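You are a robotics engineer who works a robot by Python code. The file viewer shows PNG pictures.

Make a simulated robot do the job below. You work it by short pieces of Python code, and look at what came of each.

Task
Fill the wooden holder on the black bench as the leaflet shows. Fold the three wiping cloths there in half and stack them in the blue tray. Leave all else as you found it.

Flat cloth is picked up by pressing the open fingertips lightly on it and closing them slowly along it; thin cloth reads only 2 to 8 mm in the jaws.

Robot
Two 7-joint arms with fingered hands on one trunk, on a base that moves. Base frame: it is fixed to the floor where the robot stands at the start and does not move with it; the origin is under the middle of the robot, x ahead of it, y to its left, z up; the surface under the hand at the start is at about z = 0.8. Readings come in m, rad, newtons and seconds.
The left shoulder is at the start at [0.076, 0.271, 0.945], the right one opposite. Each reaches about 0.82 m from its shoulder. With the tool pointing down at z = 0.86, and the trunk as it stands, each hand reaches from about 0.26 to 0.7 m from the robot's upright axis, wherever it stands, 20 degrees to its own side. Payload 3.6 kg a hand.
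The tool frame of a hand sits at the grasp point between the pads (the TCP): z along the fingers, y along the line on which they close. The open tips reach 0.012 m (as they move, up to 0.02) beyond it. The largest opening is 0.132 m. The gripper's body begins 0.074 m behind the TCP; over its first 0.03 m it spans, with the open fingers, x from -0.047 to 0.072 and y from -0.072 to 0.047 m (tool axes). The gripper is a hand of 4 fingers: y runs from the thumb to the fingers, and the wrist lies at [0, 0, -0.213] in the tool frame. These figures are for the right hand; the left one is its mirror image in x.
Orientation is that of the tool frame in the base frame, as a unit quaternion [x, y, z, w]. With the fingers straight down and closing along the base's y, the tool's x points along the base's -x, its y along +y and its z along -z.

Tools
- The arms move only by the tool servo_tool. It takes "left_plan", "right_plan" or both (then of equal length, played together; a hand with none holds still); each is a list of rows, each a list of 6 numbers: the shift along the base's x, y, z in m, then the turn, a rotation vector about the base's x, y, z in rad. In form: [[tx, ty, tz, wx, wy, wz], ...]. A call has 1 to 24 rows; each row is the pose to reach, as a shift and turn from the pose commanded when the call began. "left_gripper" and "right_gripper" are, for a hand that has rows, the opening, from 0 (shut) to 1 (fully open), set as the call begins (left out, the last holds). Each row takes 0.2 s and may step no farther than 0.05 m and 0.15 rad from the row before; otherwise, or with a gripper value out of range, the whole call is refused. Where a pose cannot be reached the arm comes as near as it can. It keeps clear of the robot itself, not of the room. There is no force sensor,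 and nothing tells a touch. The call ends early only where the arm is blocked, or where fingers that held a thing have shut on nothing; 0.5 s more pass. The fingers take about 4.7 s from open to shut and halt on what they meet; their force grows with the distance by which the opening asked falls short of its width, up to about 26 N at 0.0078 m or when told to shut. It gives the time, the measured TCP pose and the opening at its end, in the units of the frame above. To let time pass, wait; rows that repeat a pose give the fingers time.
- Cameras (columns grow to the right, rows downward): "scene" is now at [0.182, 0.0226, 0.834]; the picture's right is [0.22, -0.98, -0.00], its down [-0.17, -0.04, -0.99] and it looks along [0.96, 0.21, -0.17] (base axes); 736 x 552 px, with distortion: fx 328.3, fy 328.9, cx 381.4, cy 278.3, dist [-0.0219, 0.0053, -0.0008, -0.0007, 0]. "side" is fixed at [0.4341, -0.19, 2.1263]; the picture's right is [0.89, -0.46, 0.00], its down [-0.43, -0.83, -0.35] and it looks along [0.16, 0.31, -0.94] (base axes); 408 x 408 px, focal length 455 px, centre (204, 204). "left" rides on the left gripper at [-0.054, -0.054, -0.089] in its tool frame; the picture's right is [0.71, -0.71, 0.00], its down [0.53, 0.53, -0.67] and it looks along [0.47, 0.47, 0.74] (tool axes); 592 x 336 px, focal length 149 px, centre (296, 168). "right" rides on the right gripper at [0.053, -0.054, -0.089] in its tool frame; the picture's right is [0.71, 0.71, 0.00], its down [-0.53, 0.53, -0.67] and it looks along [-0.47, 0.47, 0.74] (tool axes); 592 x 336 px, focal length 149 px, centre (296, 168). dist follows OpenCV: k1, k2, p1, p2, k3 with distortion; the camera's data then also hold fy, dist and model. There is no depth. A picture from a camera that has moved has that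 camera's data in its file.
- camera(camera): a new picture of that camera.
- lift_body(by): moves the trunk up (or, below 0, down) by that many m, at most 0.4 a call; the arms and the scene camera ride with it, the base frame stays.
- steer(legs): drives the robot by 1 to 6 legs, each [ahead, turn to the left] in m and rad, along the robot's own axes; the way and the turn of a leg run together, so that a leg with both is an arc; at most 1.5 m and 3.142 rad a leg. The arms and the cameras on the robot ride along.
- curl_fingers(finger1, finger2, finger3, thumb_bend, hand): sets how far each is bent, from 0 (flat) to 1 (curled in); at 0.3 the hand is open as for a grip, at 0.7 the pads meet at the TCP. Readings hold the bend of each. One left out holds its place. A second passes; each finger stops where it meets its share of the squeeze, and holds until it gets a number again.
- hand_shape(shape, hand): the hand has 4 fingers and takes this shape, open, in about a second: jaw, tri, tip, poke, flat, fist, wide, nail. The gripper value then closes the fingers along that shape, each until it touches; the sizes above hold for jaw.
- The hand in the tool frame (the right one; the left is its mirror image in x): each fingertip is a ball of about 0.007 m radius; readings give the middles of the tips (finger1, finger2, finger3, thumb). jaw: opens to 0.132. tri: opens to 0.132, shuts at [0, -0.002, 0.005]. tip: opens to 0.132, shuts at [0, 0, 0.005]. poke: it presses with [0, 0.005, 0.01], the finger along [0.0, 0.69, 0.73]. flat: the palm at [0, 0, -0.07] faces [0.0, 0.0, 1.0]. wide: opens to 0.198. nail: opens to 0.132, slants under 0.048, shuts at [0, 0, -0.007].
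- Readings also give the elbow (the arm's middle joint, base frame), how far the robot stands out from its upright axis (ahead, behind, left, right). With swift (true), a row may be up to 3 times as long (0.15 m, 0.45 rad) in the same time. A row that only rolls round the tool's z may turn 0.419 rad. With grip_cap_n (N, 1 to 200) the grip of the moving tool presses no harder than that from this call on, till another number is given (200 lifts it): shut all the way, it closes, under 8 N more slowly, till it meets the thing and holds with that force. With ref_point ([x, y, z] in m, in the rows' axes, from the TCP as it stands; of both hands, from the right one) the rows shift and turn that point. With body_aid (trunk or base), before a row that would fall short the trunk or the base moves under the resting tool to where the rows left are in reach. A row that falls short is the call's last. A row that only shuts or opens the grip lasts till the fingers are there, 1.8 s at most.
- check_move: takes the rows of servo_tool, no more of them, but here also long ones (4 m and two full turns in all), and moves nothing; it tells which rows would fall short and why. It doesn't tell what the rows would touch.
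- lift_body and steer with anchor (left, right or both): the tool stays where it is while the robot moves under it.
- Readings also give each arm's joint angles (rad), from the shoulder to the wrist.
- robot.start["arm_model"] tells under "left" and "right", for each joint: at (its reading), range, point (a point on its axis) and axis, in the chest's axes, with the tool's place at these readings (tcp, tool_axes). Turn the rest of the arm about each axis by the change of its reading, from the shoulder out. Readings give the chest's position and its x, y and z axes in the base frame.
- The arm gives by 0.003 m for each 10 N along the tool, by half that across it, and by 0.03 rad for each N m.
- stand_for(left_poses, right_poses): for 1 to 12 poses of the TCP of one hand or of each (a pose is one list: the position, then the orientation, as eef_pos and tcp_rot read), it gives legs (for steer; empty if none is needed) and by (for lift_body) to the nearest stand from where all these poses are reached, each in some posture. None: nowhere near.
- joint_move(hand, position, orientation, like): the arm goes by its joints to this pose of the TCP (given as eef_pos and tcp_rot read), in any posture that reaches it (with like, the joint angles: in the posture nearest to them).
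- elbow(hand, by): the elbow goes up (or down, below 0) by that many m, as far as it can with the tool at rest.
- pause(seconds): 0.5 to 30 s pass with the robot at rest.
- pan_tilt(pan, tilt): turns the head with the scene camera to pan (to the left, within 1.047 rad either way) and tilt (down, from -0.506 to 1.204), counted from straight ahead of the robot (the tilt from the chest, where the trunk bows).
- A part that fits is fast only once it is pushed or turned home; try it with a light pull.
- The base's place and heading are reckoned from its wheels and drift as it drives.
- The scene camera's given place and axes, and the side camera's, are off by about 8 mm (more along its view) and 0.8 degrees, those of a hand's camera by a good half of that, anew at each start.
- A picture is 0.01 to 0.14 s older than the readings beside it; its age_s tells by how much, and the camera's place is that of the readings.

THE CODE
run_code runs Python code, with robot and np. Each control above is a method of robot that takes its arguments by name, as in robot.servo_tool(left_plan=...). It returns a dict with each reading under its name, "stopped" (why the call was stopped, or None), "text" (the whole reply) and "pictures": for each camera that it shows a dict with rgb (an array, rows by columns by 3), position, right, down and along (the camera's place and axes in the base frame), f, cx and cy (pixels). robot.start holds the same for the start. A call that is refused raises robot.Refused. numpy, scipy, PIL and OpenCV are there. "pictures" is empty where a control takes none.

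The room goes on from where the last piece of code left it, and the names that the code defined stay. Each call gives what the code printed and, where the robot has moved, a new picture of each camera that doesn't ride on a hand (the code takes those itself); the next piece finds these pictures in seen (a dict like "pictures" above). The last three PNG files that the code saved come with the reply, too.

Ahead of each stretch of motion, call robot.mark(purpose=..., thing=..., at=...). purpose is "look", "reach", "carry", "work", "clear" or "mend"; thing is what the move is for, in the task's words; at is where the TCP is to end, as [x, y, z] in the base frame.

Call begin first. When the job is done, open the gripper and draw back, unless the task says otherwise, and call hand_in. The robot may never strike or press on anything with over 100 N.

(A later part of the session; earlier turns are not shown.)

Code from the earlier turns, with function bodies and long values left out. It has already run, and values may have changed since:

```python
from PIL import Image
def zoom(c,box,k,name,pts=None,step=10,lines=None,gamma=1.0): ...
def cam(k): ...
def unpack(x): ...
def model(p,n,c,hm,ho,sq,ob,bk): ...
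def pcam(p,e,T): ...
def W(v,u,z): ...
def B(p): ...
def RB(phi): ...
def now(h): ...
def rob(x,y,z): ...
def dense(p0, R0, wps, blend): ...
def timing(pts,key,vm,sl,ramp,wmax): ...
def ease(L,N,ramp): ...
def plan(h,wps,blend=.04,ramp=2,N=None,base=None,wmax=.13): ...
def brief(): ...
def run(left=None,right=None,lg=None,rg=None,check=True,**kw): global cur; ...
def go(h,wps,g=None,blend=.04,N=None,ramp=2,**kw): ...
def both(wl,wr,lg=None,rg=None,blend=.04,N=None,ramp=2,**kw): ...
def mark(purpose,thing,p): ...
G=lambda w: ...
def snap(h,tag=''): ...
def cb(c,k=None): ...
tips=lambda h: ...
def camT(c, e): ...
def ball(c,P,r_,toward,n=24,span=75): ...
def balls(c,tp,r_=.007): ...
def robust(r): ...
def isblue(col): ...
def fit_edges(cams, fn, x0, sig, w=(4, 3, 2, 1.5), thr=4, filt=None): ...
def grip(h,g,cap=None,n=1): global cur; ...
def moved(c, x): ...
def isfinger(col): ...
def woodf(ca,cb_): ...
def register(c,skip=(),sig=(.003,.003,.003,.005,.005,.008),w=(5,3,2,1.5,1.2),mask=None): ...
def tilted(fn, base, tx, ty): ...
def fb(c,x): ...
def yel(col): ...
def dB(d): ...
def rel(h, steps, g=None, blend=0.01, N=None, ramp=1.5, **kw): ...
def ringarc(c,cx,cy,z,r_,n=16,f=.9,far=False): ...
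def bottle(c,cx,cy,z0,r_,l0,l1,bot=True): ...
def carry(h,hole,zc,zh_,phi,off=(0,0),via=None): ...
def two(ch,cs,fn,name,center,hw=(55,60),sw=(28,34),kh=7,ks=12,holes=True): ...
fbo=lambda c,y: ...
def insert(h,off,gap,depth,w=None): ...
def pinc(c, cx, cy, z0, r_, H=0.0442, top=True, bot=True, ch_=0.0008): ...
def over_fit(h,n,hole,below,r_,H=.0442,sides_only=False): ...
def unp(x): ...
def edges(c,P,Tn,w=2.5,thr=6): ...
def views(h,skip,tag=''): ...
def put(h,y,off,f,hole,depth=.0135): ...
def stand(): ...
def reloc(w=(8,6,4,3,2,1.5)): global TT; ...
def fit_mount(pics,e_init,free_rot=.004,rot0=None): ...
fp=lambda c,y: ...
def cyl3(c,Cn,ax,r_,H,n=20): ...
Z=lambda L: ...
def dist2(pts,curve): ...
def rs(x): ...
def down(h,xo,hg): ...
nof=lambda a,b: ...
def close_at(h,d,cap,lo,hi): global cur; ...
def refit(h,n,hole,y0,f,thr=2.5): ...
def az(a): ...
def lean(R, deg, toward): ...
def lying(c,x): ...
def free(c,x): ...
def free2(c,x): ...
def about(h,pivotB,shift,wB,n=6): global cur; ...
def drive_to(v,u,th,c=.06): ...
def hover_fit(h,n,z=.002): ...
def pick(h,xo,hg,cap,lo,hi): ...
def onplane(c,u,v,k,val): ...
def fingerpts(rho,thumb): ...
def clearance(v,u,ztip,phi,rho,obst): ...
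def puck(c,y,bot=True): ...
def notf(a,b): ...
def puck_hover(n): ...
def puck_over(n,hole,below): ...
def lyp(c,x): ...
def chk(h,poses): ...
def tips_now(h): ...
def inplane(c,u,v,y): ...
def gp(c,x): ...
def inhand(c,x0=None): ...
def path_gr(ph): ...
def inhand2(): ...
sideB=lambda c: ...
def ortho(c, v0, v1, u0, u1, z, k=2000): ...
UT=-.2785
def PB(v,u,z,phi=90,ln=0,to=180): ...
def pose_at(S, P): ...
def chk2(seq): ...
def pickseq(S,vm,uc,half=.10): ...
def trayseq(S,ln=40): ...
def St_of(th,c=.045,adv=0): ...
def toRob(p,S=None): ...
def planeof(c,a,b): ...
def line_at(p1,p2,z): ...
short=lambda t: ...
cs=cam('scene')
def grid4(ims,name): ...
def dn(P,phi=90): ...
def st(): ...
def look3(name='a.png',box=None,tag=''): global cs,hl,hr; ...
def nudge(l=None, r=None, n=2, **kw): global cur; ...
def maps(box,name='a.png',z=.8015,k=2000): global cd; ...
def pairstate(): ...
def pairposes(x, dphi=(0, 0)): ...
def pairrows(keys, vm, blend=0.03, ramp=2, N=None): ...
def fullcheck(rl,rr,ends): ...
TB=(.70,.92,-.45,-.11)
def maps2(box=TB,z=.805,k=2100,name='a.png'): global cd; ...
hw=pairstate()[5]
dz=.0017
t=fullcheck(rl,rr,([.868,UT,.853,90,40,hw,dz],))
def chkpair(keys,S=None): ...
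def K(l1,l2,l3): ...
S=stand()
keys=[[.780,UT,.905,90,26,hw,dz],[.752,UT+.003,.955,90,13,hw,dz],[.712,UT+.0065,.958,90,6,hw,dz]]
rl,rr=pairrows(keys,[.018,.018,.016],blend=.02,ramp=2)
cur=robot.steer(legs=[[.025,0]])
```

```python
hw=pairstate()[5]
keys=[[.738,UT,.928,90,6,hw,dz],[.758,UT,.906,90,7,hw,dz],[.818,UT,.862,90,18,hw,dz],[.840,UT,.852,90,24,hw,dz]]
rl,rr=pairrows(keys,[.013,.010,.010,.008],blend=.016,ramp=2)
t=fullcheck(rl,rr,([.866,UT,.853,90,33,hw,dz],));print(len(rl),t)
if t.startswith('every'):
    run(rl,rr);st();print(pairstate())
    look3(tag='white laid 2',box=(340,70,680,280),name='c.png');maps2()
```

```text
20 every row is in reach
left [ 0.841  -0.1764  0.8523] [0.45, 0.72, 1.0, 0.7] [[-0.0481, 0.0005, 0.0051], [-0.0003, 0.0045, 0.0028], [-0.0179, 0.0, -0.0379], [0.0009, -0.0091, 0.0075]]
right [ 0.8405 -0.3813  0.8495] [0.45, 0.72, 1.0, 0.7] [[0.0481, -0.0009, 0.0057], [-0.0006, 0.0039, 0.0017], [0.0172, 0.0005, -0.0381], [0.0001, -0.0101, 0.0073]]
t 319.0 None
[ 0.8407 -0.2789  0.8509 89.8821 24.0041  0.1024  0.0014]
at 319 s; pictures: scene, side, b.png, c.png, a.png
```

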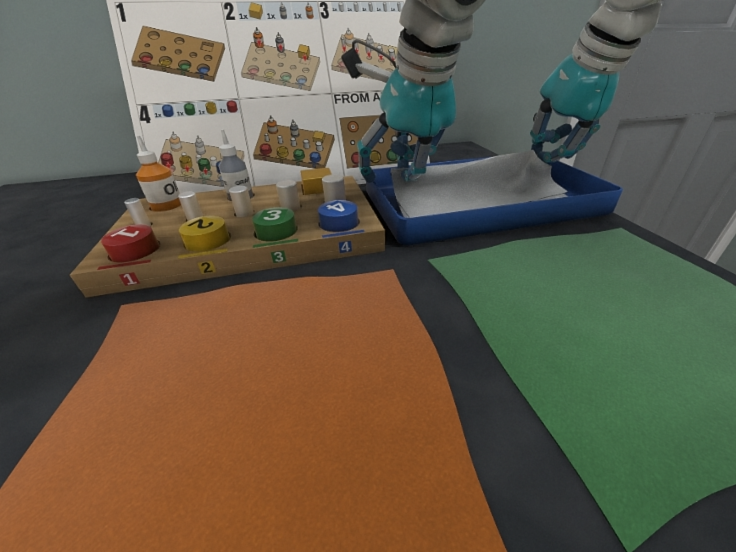

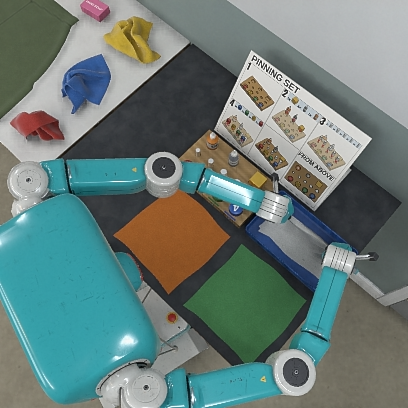

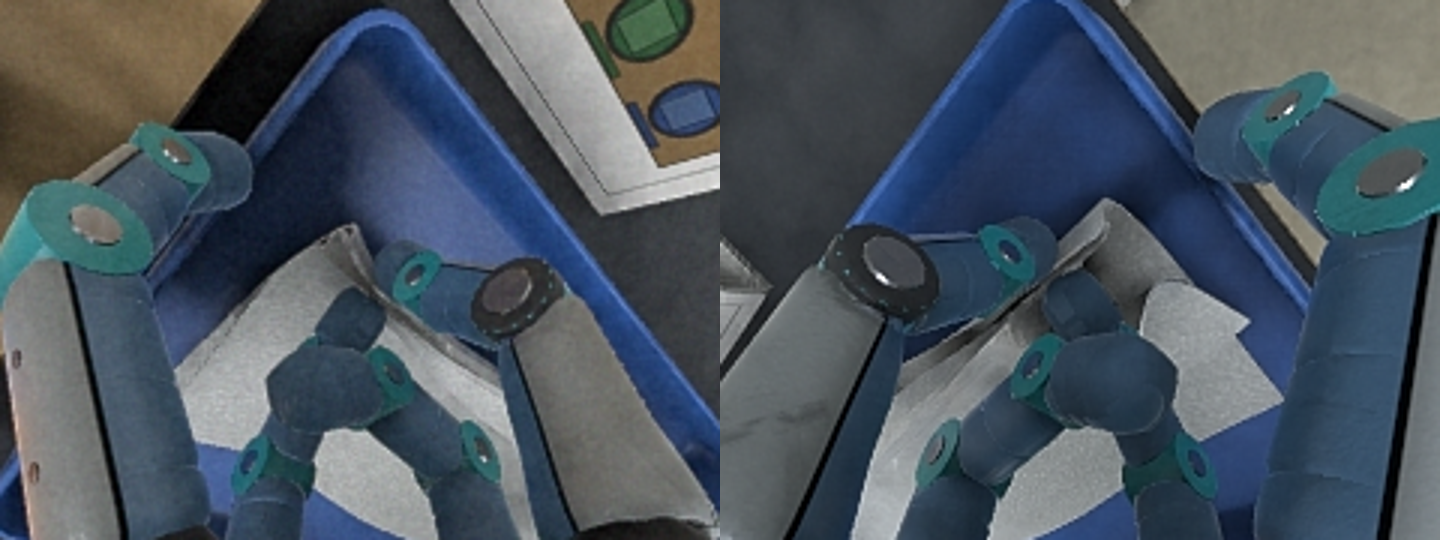

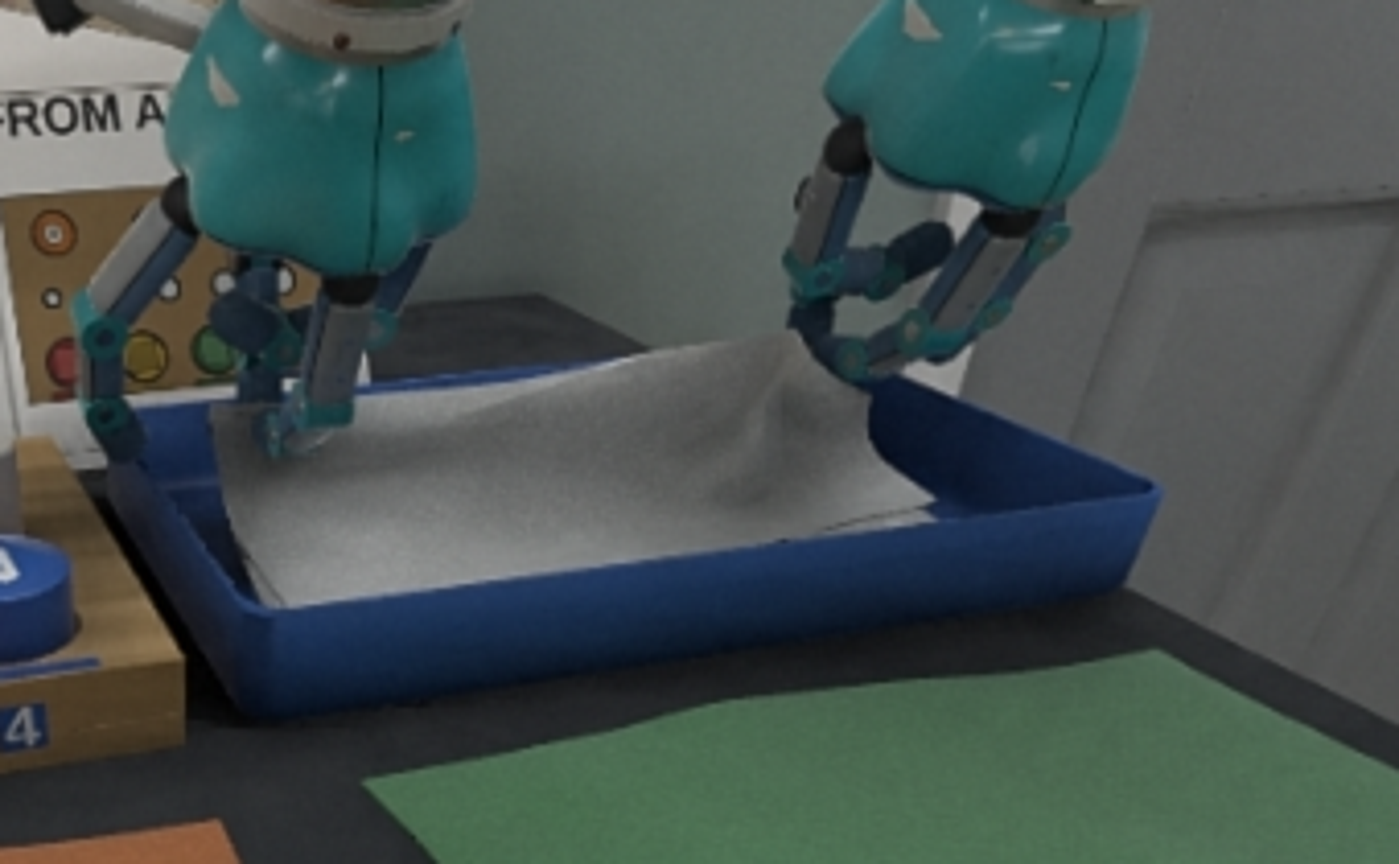

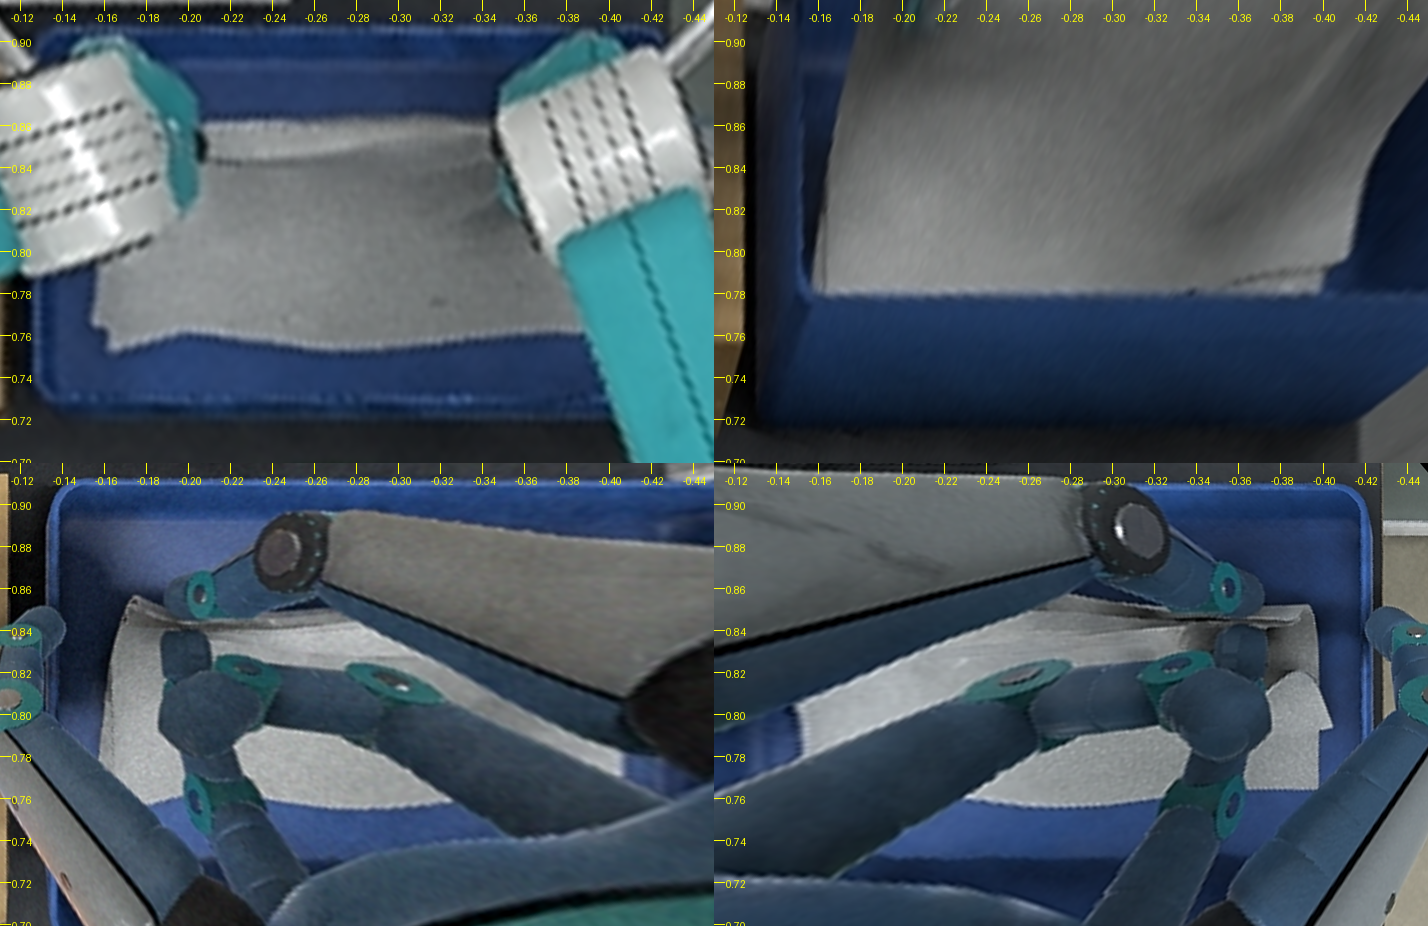

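```python
mark('clear','white wiping cloth',W(.84,UT+.1,.90))
cur=robot.curl_fingers(finger2=.69,thumb_bend=.57,hand='right')
cur=robot.curl_fingers(finger2=.69,thumb_bend=.57,hand='left');st()
look3(tag='white let go',box=(340,70,680,280),name='c.png');maps2()
```

```text
left [ 0.8408 -0.1766  0.8523] [0.45, 0.69, 1.0, 0.56] [[-0.0481, 0.0005, 0.0051], [-0.0006, 0.0081, 0.0047], [-0.0179, 0.0, -0.0379], [-0.0002, -0.0288, 0.0055]]
right [ 0.8405 -0.3816  0.8497] [0.45, 0.69, 1.0, 0.56] [[0.0481, -0.0009, 0.0057], [0.0001, 0.008, 0.0041], [0.0172, 0.0005, -0.0381], [0.0, -0.0301, 0.0048]]
t 320.9 None
at 321 s; pictures: scene, side, b.png, c.png, a.png
```

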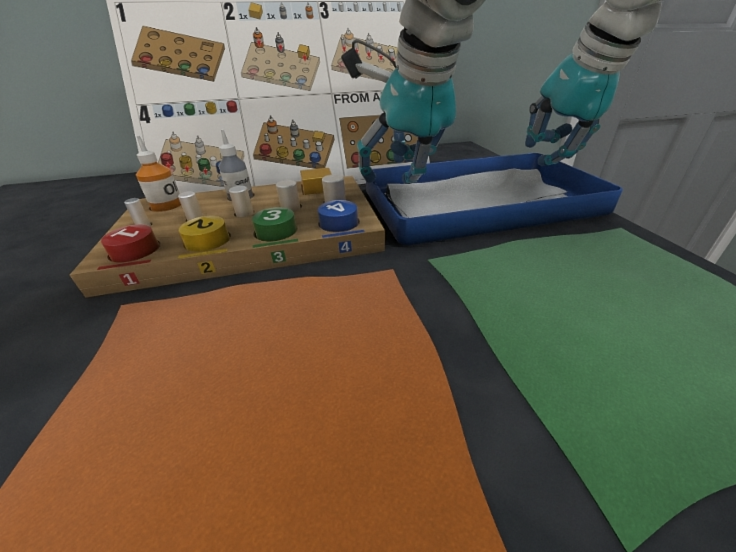

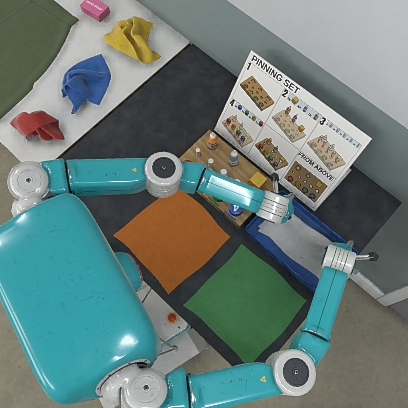

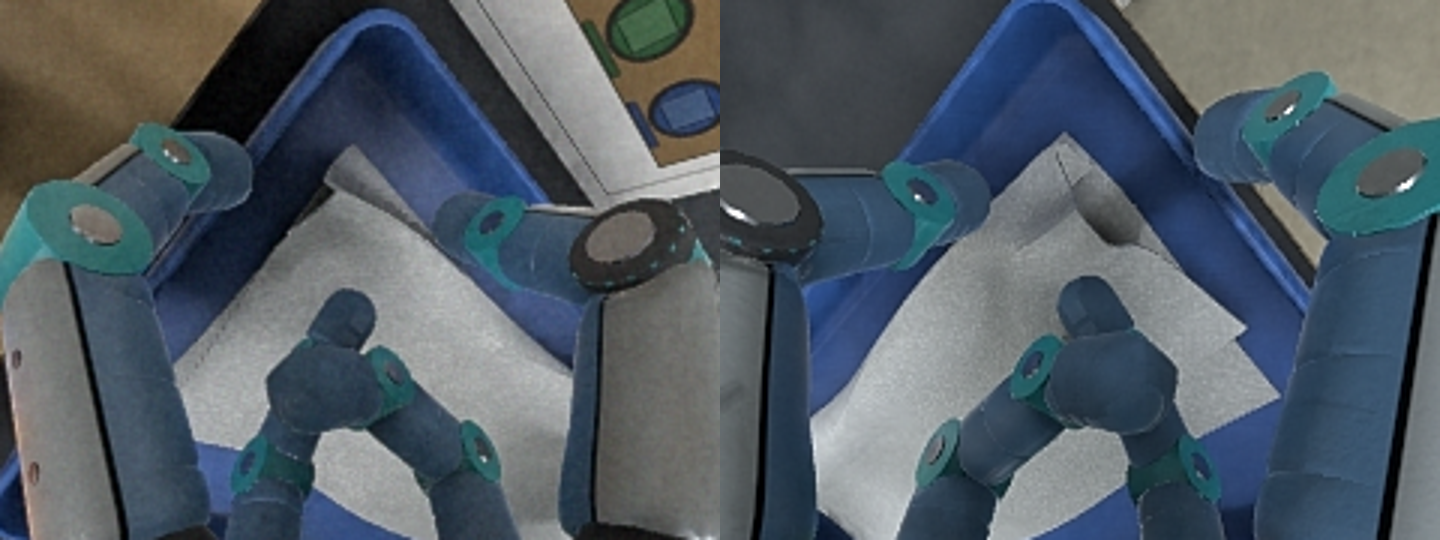

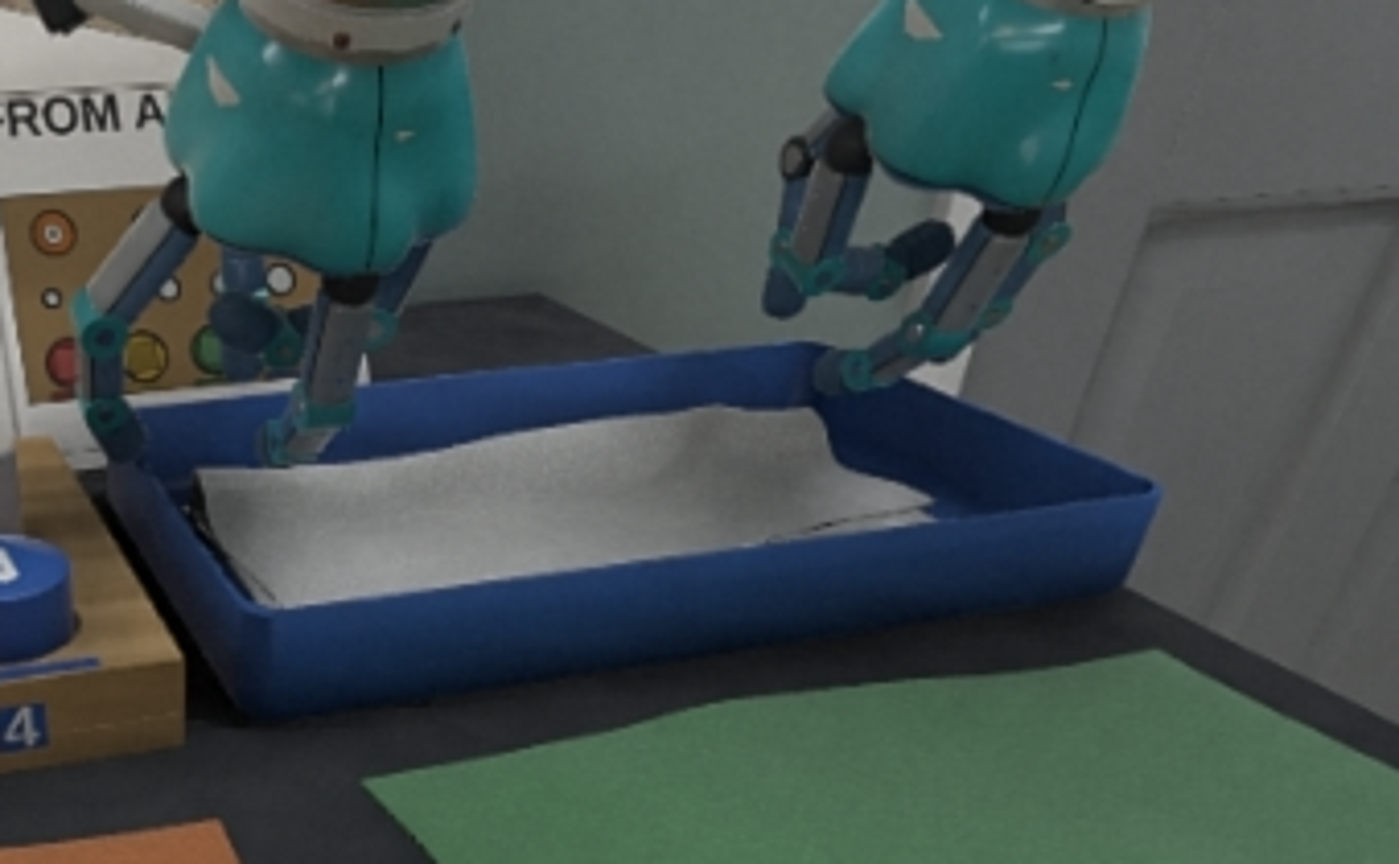

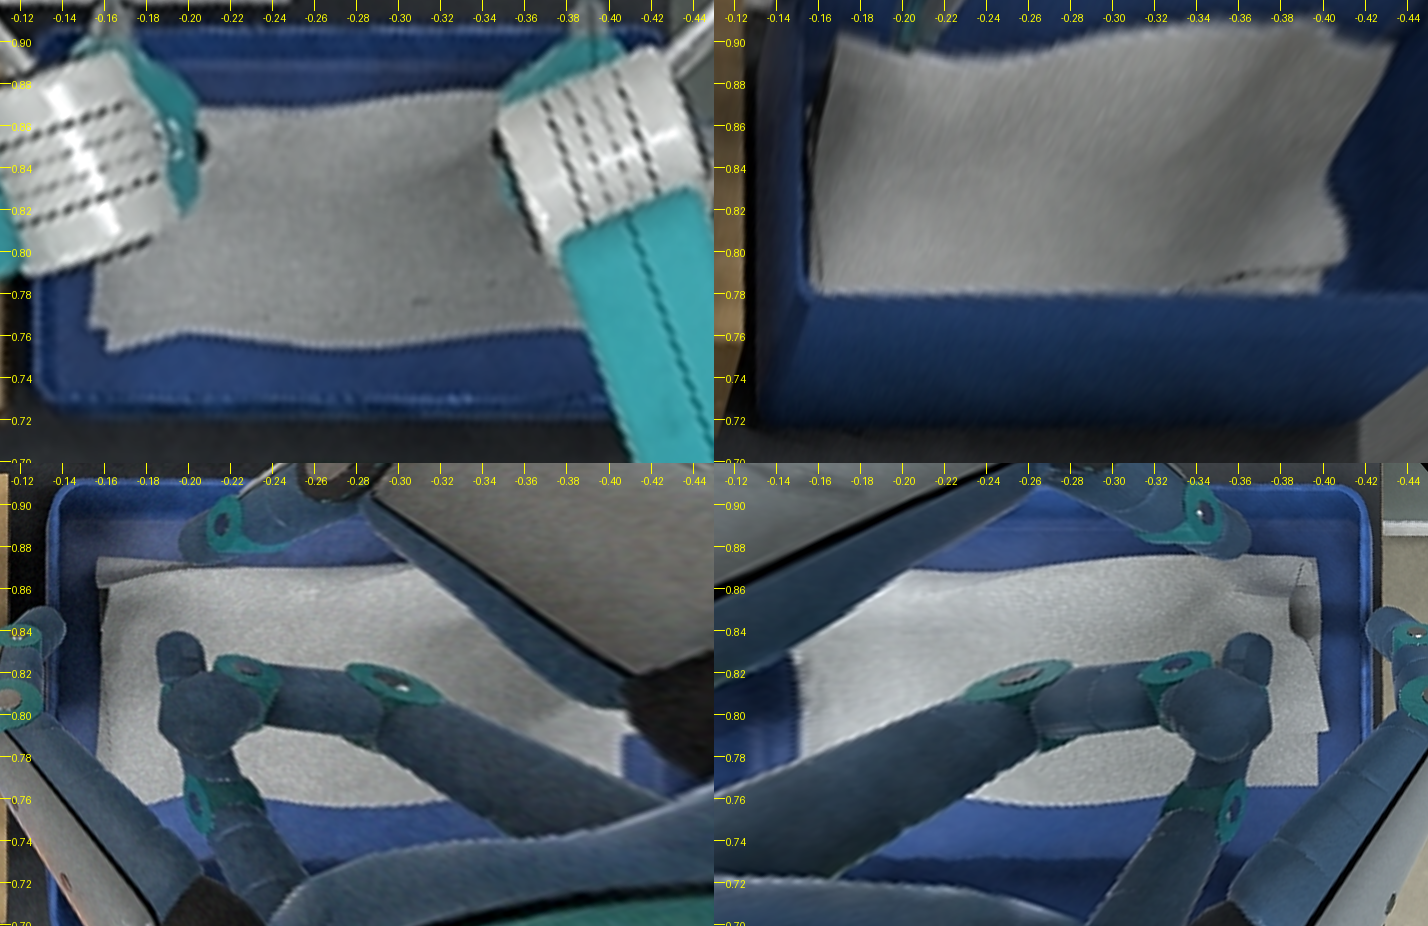

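```python
Rd=lean(lean(RB(90),14,180),11,-90);f1=np.array(cur['right_fingertips'][0])
tcp_for=lambda v,u,z:W(v,u,z)-Rd.apply(f1)
mark('mend','white wiping cloth',tcp_for(.806,-.383,.8125))
pl=B(now('left')[0])
wl=[(W(pl[0]-.005,pl[1],.895),lean(RB(90),22,180),.02),(W(.70,-.178,.90),lean(RB(90),8,180),.035),(W(.549,-.178,.875),RB(90),.035)]
wr=[(tcp_for(.825,-.392,.853),Rd,.012),(tcp_for(.807,-.383,.830),Rd,.010),(tcp_for(.806,-.383,.8125),Rd,.004)]
both(wl,wr,blend=.012);st();print('tip',tips('right'),'cmd',B(tcp_for(.806,-.383,.8125)))
cs=cam('scene');hr=snap('right','tug');zoom(hr,(236,60,416,220),6,'b.png',step=20);ortho(cb(hr),.72,.90,-.44,-.28,.806,5000).save('a.png');zoom(cs,(480,120,640,240),7,'c.png',step=20,gamma=.8)
```

```text
left [ 0.5494 -0.1782  0.8754] [0.45, 0.69, 1.0, 0.56] [[-0.0481, 0.0005, 0.0051], [0.0003, 0.009, 0.006], [-0.0179, 0.0, -0.0379], [-0.0003, -0.03, 0.005]]
right [ 0.8035 -0.3372  0.8273] [0.45, 0.69, 1.0, 0.56] [[0.0481, -0.0009, 0.0057], [0.0001, 0.008, 0.0041], [0.0172, 0.0005, -0.0381], [0.0, -0.0301, 0.0048]]
t 324.4 None
tip [[ 0.8057 -0.3833  0.8127]
 [ 0.7967 -0.3361  0.8215]
 [ 0.7939 -0.3612  0.8601]
 [ 0.8339 -0.3377  0.8298]] cmd [ 0.8037 -0.3368  0.8269]
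at 324 s; pictures: scene, side, b.png, a.png, c.png
```

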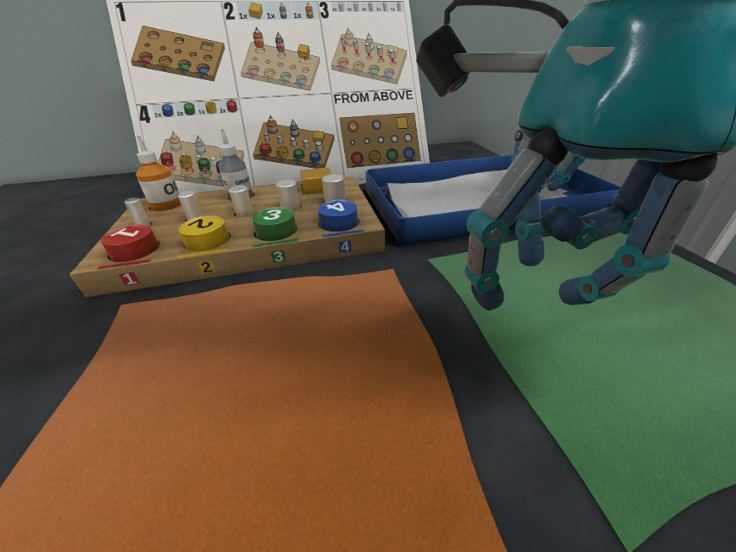

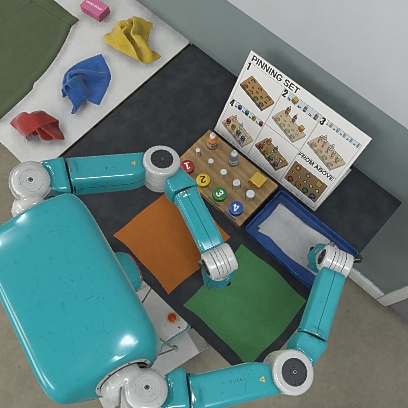

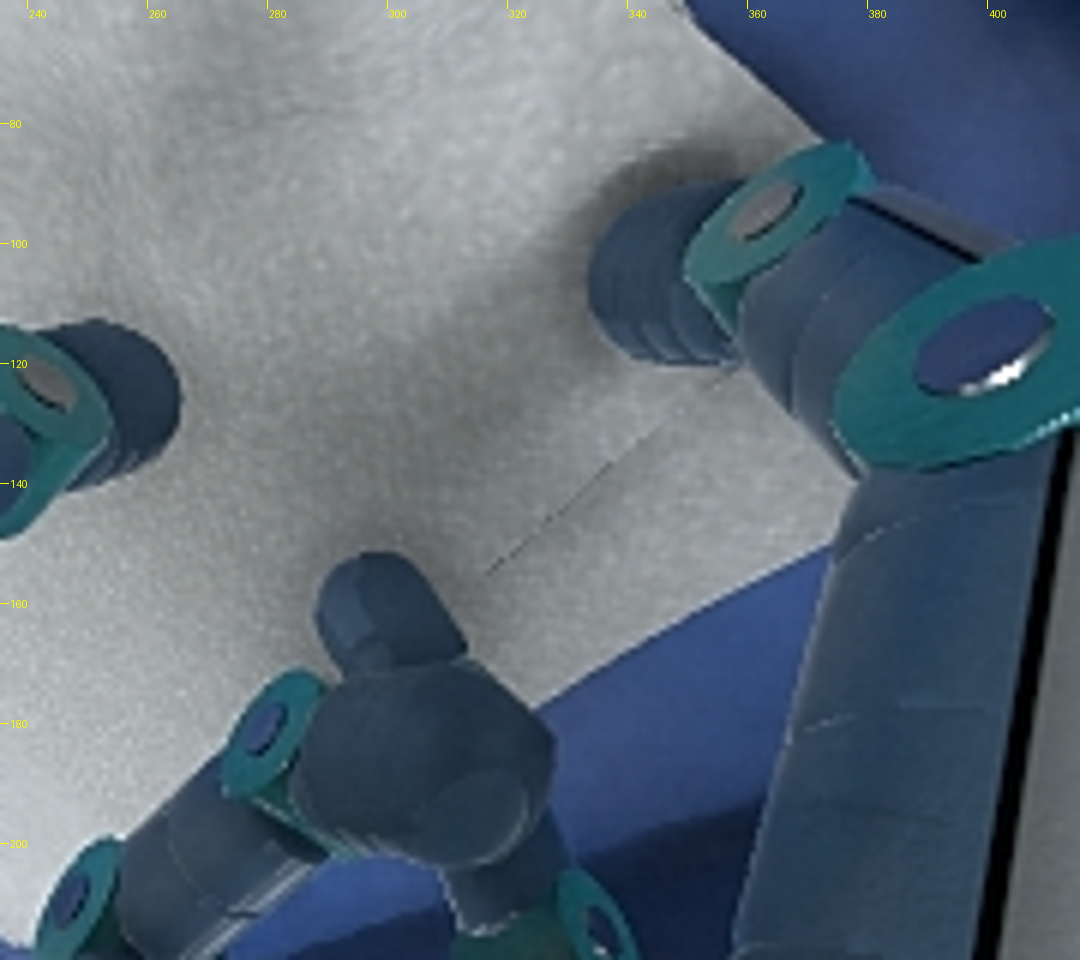

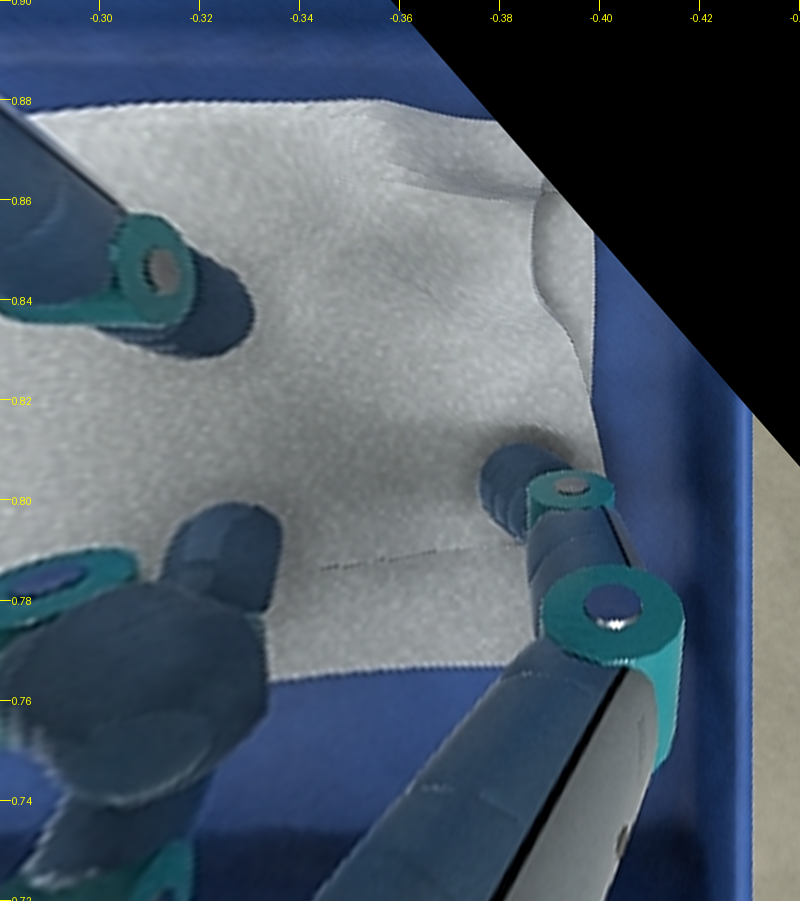

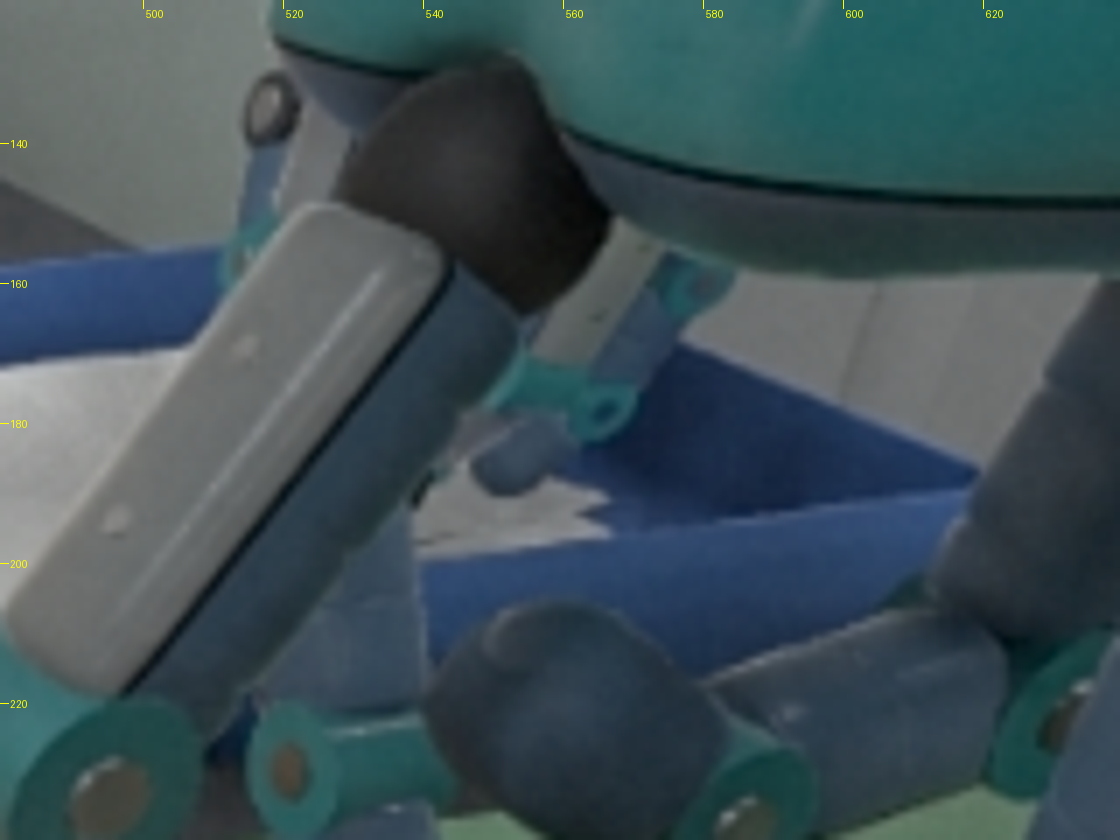

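```python
nudge(r=[-.011,.001,-.0004],n=3);print('tip',tips('right')[0])
hr2=snap('right','tug2')
Image.fromarray(np.concatenate([np.array(ortho(cb(c),.72,.90,-.44,-.30,.806,5000)) for c in (hr,hr2)],1)).save('a.png')
cs=cam('scene');zoom(cs,(520,160,620,220),10,'c.png',step=20,gamma=.8)
```

```text
tip [ 0.795  -0.3822  0.8117]
at 325 s; pictures: scene, side, a.png, c.png
```

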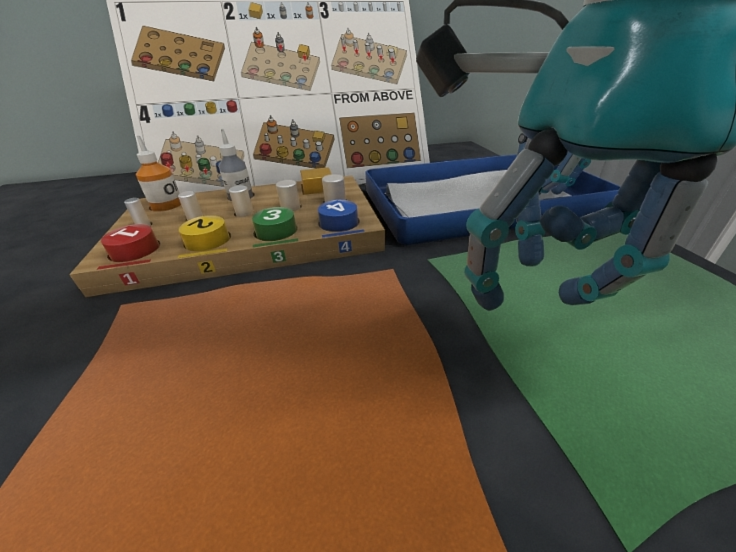

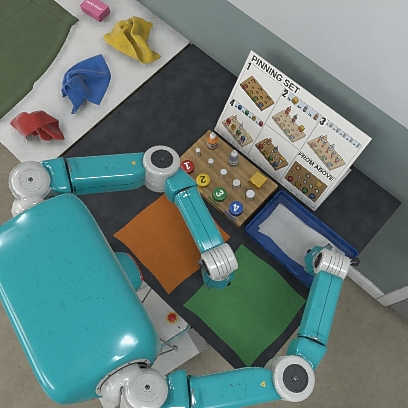

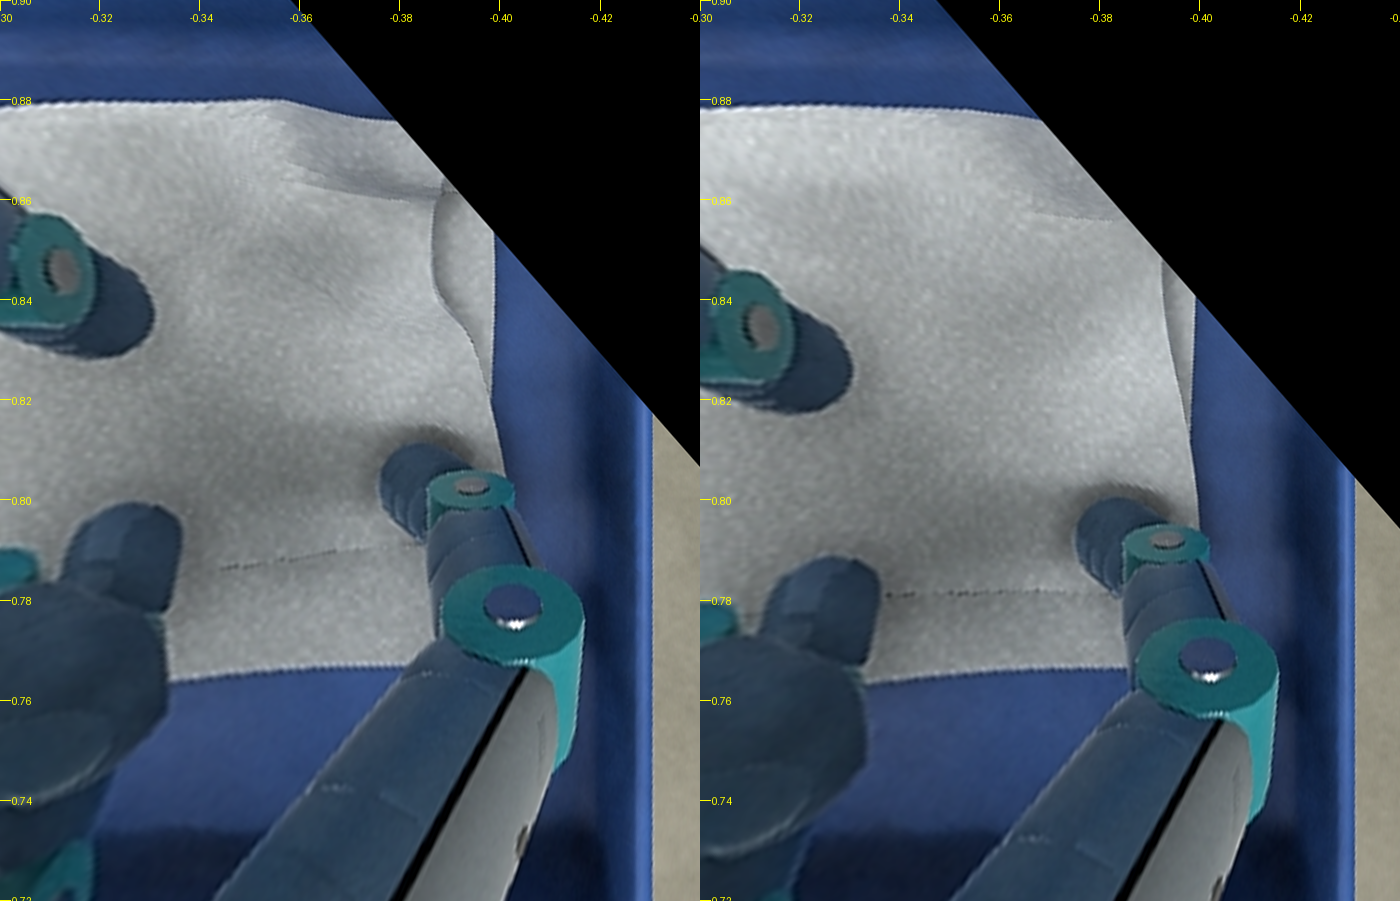

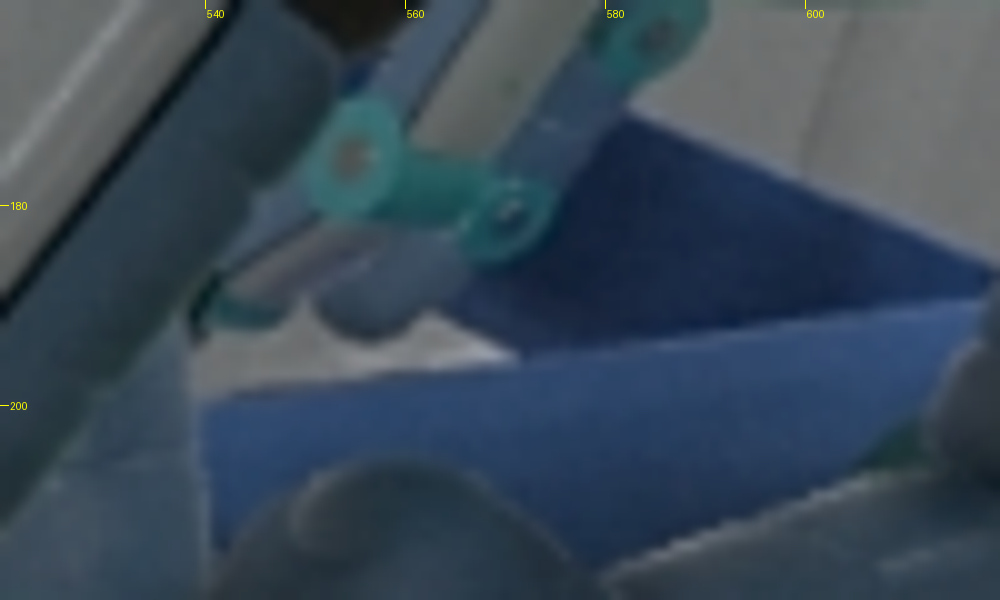

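```python
d1=dB([-.0135,.001,0]);up_=np.array([0,0,1.])
rows=[[*map(float,d1*a+up_*z),0,0,0] for a,z in ((.3,0),(.65,0),(.95,0),(1,.002),(1,.012),(1,.03),(1,.045))]
cur=robot.servo_tool(right_plan=rows);print('tip',tips('right')[0])
hr3=snap('right','tug3');cd=cam('side')
grid4([ortho(c,*TB,.806,2100) for c in (sideB(cd),cb(hr3))],'a.png');zoom(hr3,(176,0,456,220),4.5,'b.png',step=20)
```

```text
tip [ 0.7811 -0.3808  0.8572]
at 327 s; pictures: scene, side, a.png, b.png
```

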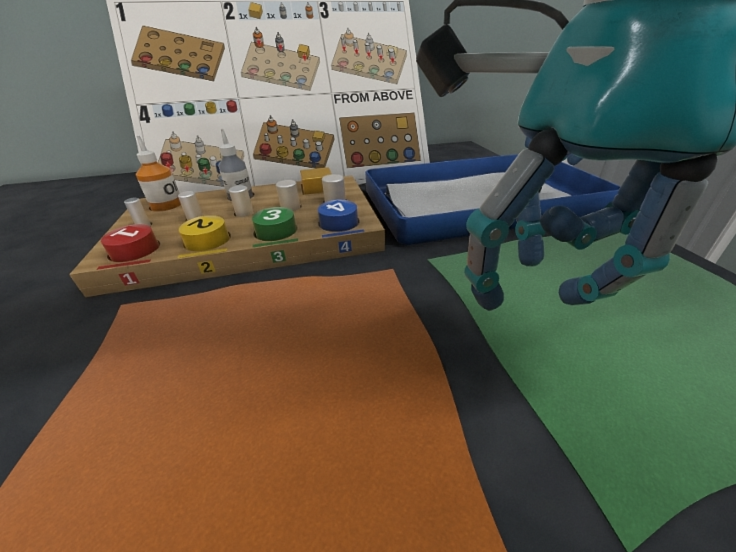

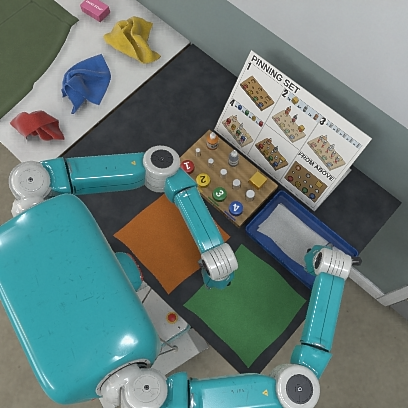

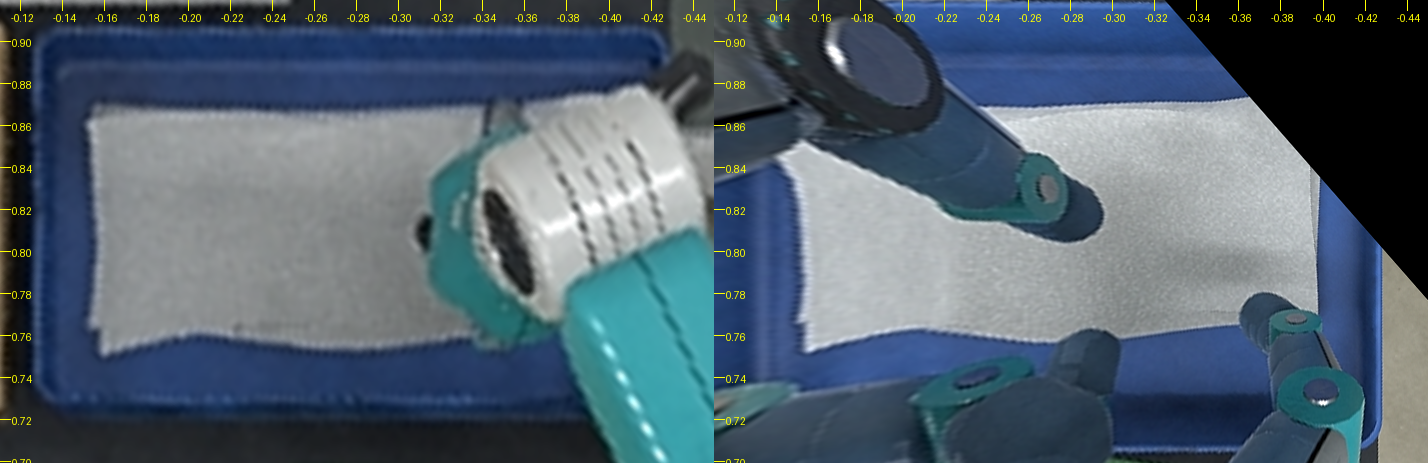

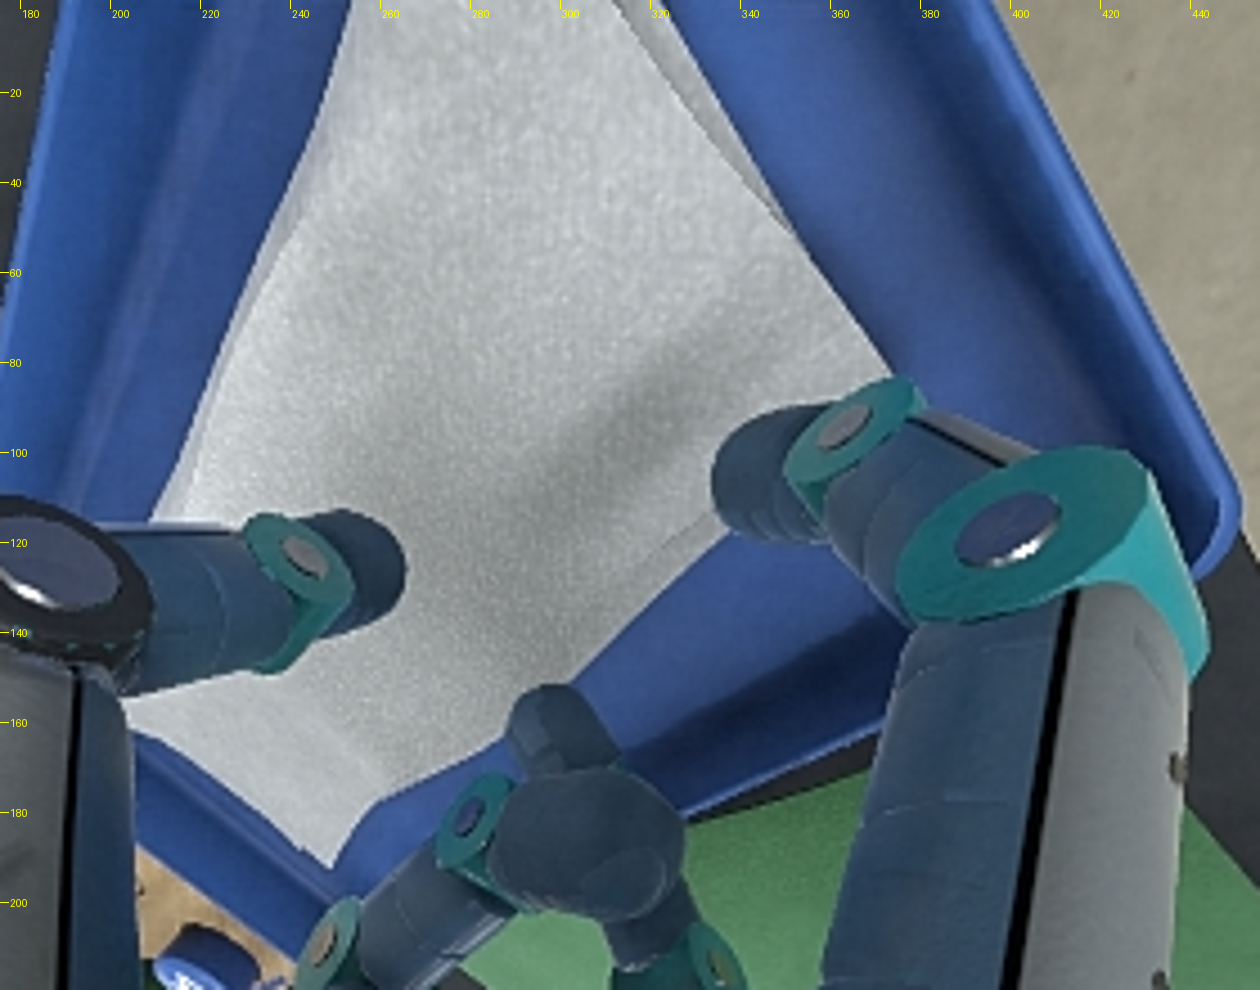

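```python
mark('reach','green wiping cloth',W(.55,-.381,.812))
cur=robot.curl_fingers(thumb_bend=.47,hand='left')
cur=robot.curl_fingers(thumb_bend=.47,hand='right')
go('right',[(W(.70,-.36,.885),lean(RB(90),8,200),.03),(W(.55,-.381,.868),RB(90),.03)],blend=.03);st()
look3(tag='green hover',name='c.png',box=(300,100,736,552))
boxG=(.40,.73,-.45,-.11);maps(boxG)
```

```text
left [ 0.5494 -0.1781  0.8754] [0.45, 0.69, 1.0, 0.47] [[-0.0481, 0.0005, 0.0051], [0.0003, 0.009, 0.006], [-0.0179, 0.0, -0.0379], [0.0007, -0.0456, 0.0052]]
right [ 0.5513 -0.3819  0.8675] [0.45, 0.69, 1.0, 0.47] [[0.0481, -0.0009, 0.0057], [0.0001, 0.008, 0.0041], [0.0172, 0.0005, -0.0381], [0.0012, -0.045, 0.0049]]
t 332.3 None
[[ 0.5404 -0.1784  0.8694]
 [ 0.595  -0.1789  0.8702]] [[ 0.5433 -0.382   0.8634]
 [ 0.5963 -0.3831  0.8629]]
at 332 s; pictures: scene, side, b.png, c.png, a.png
```

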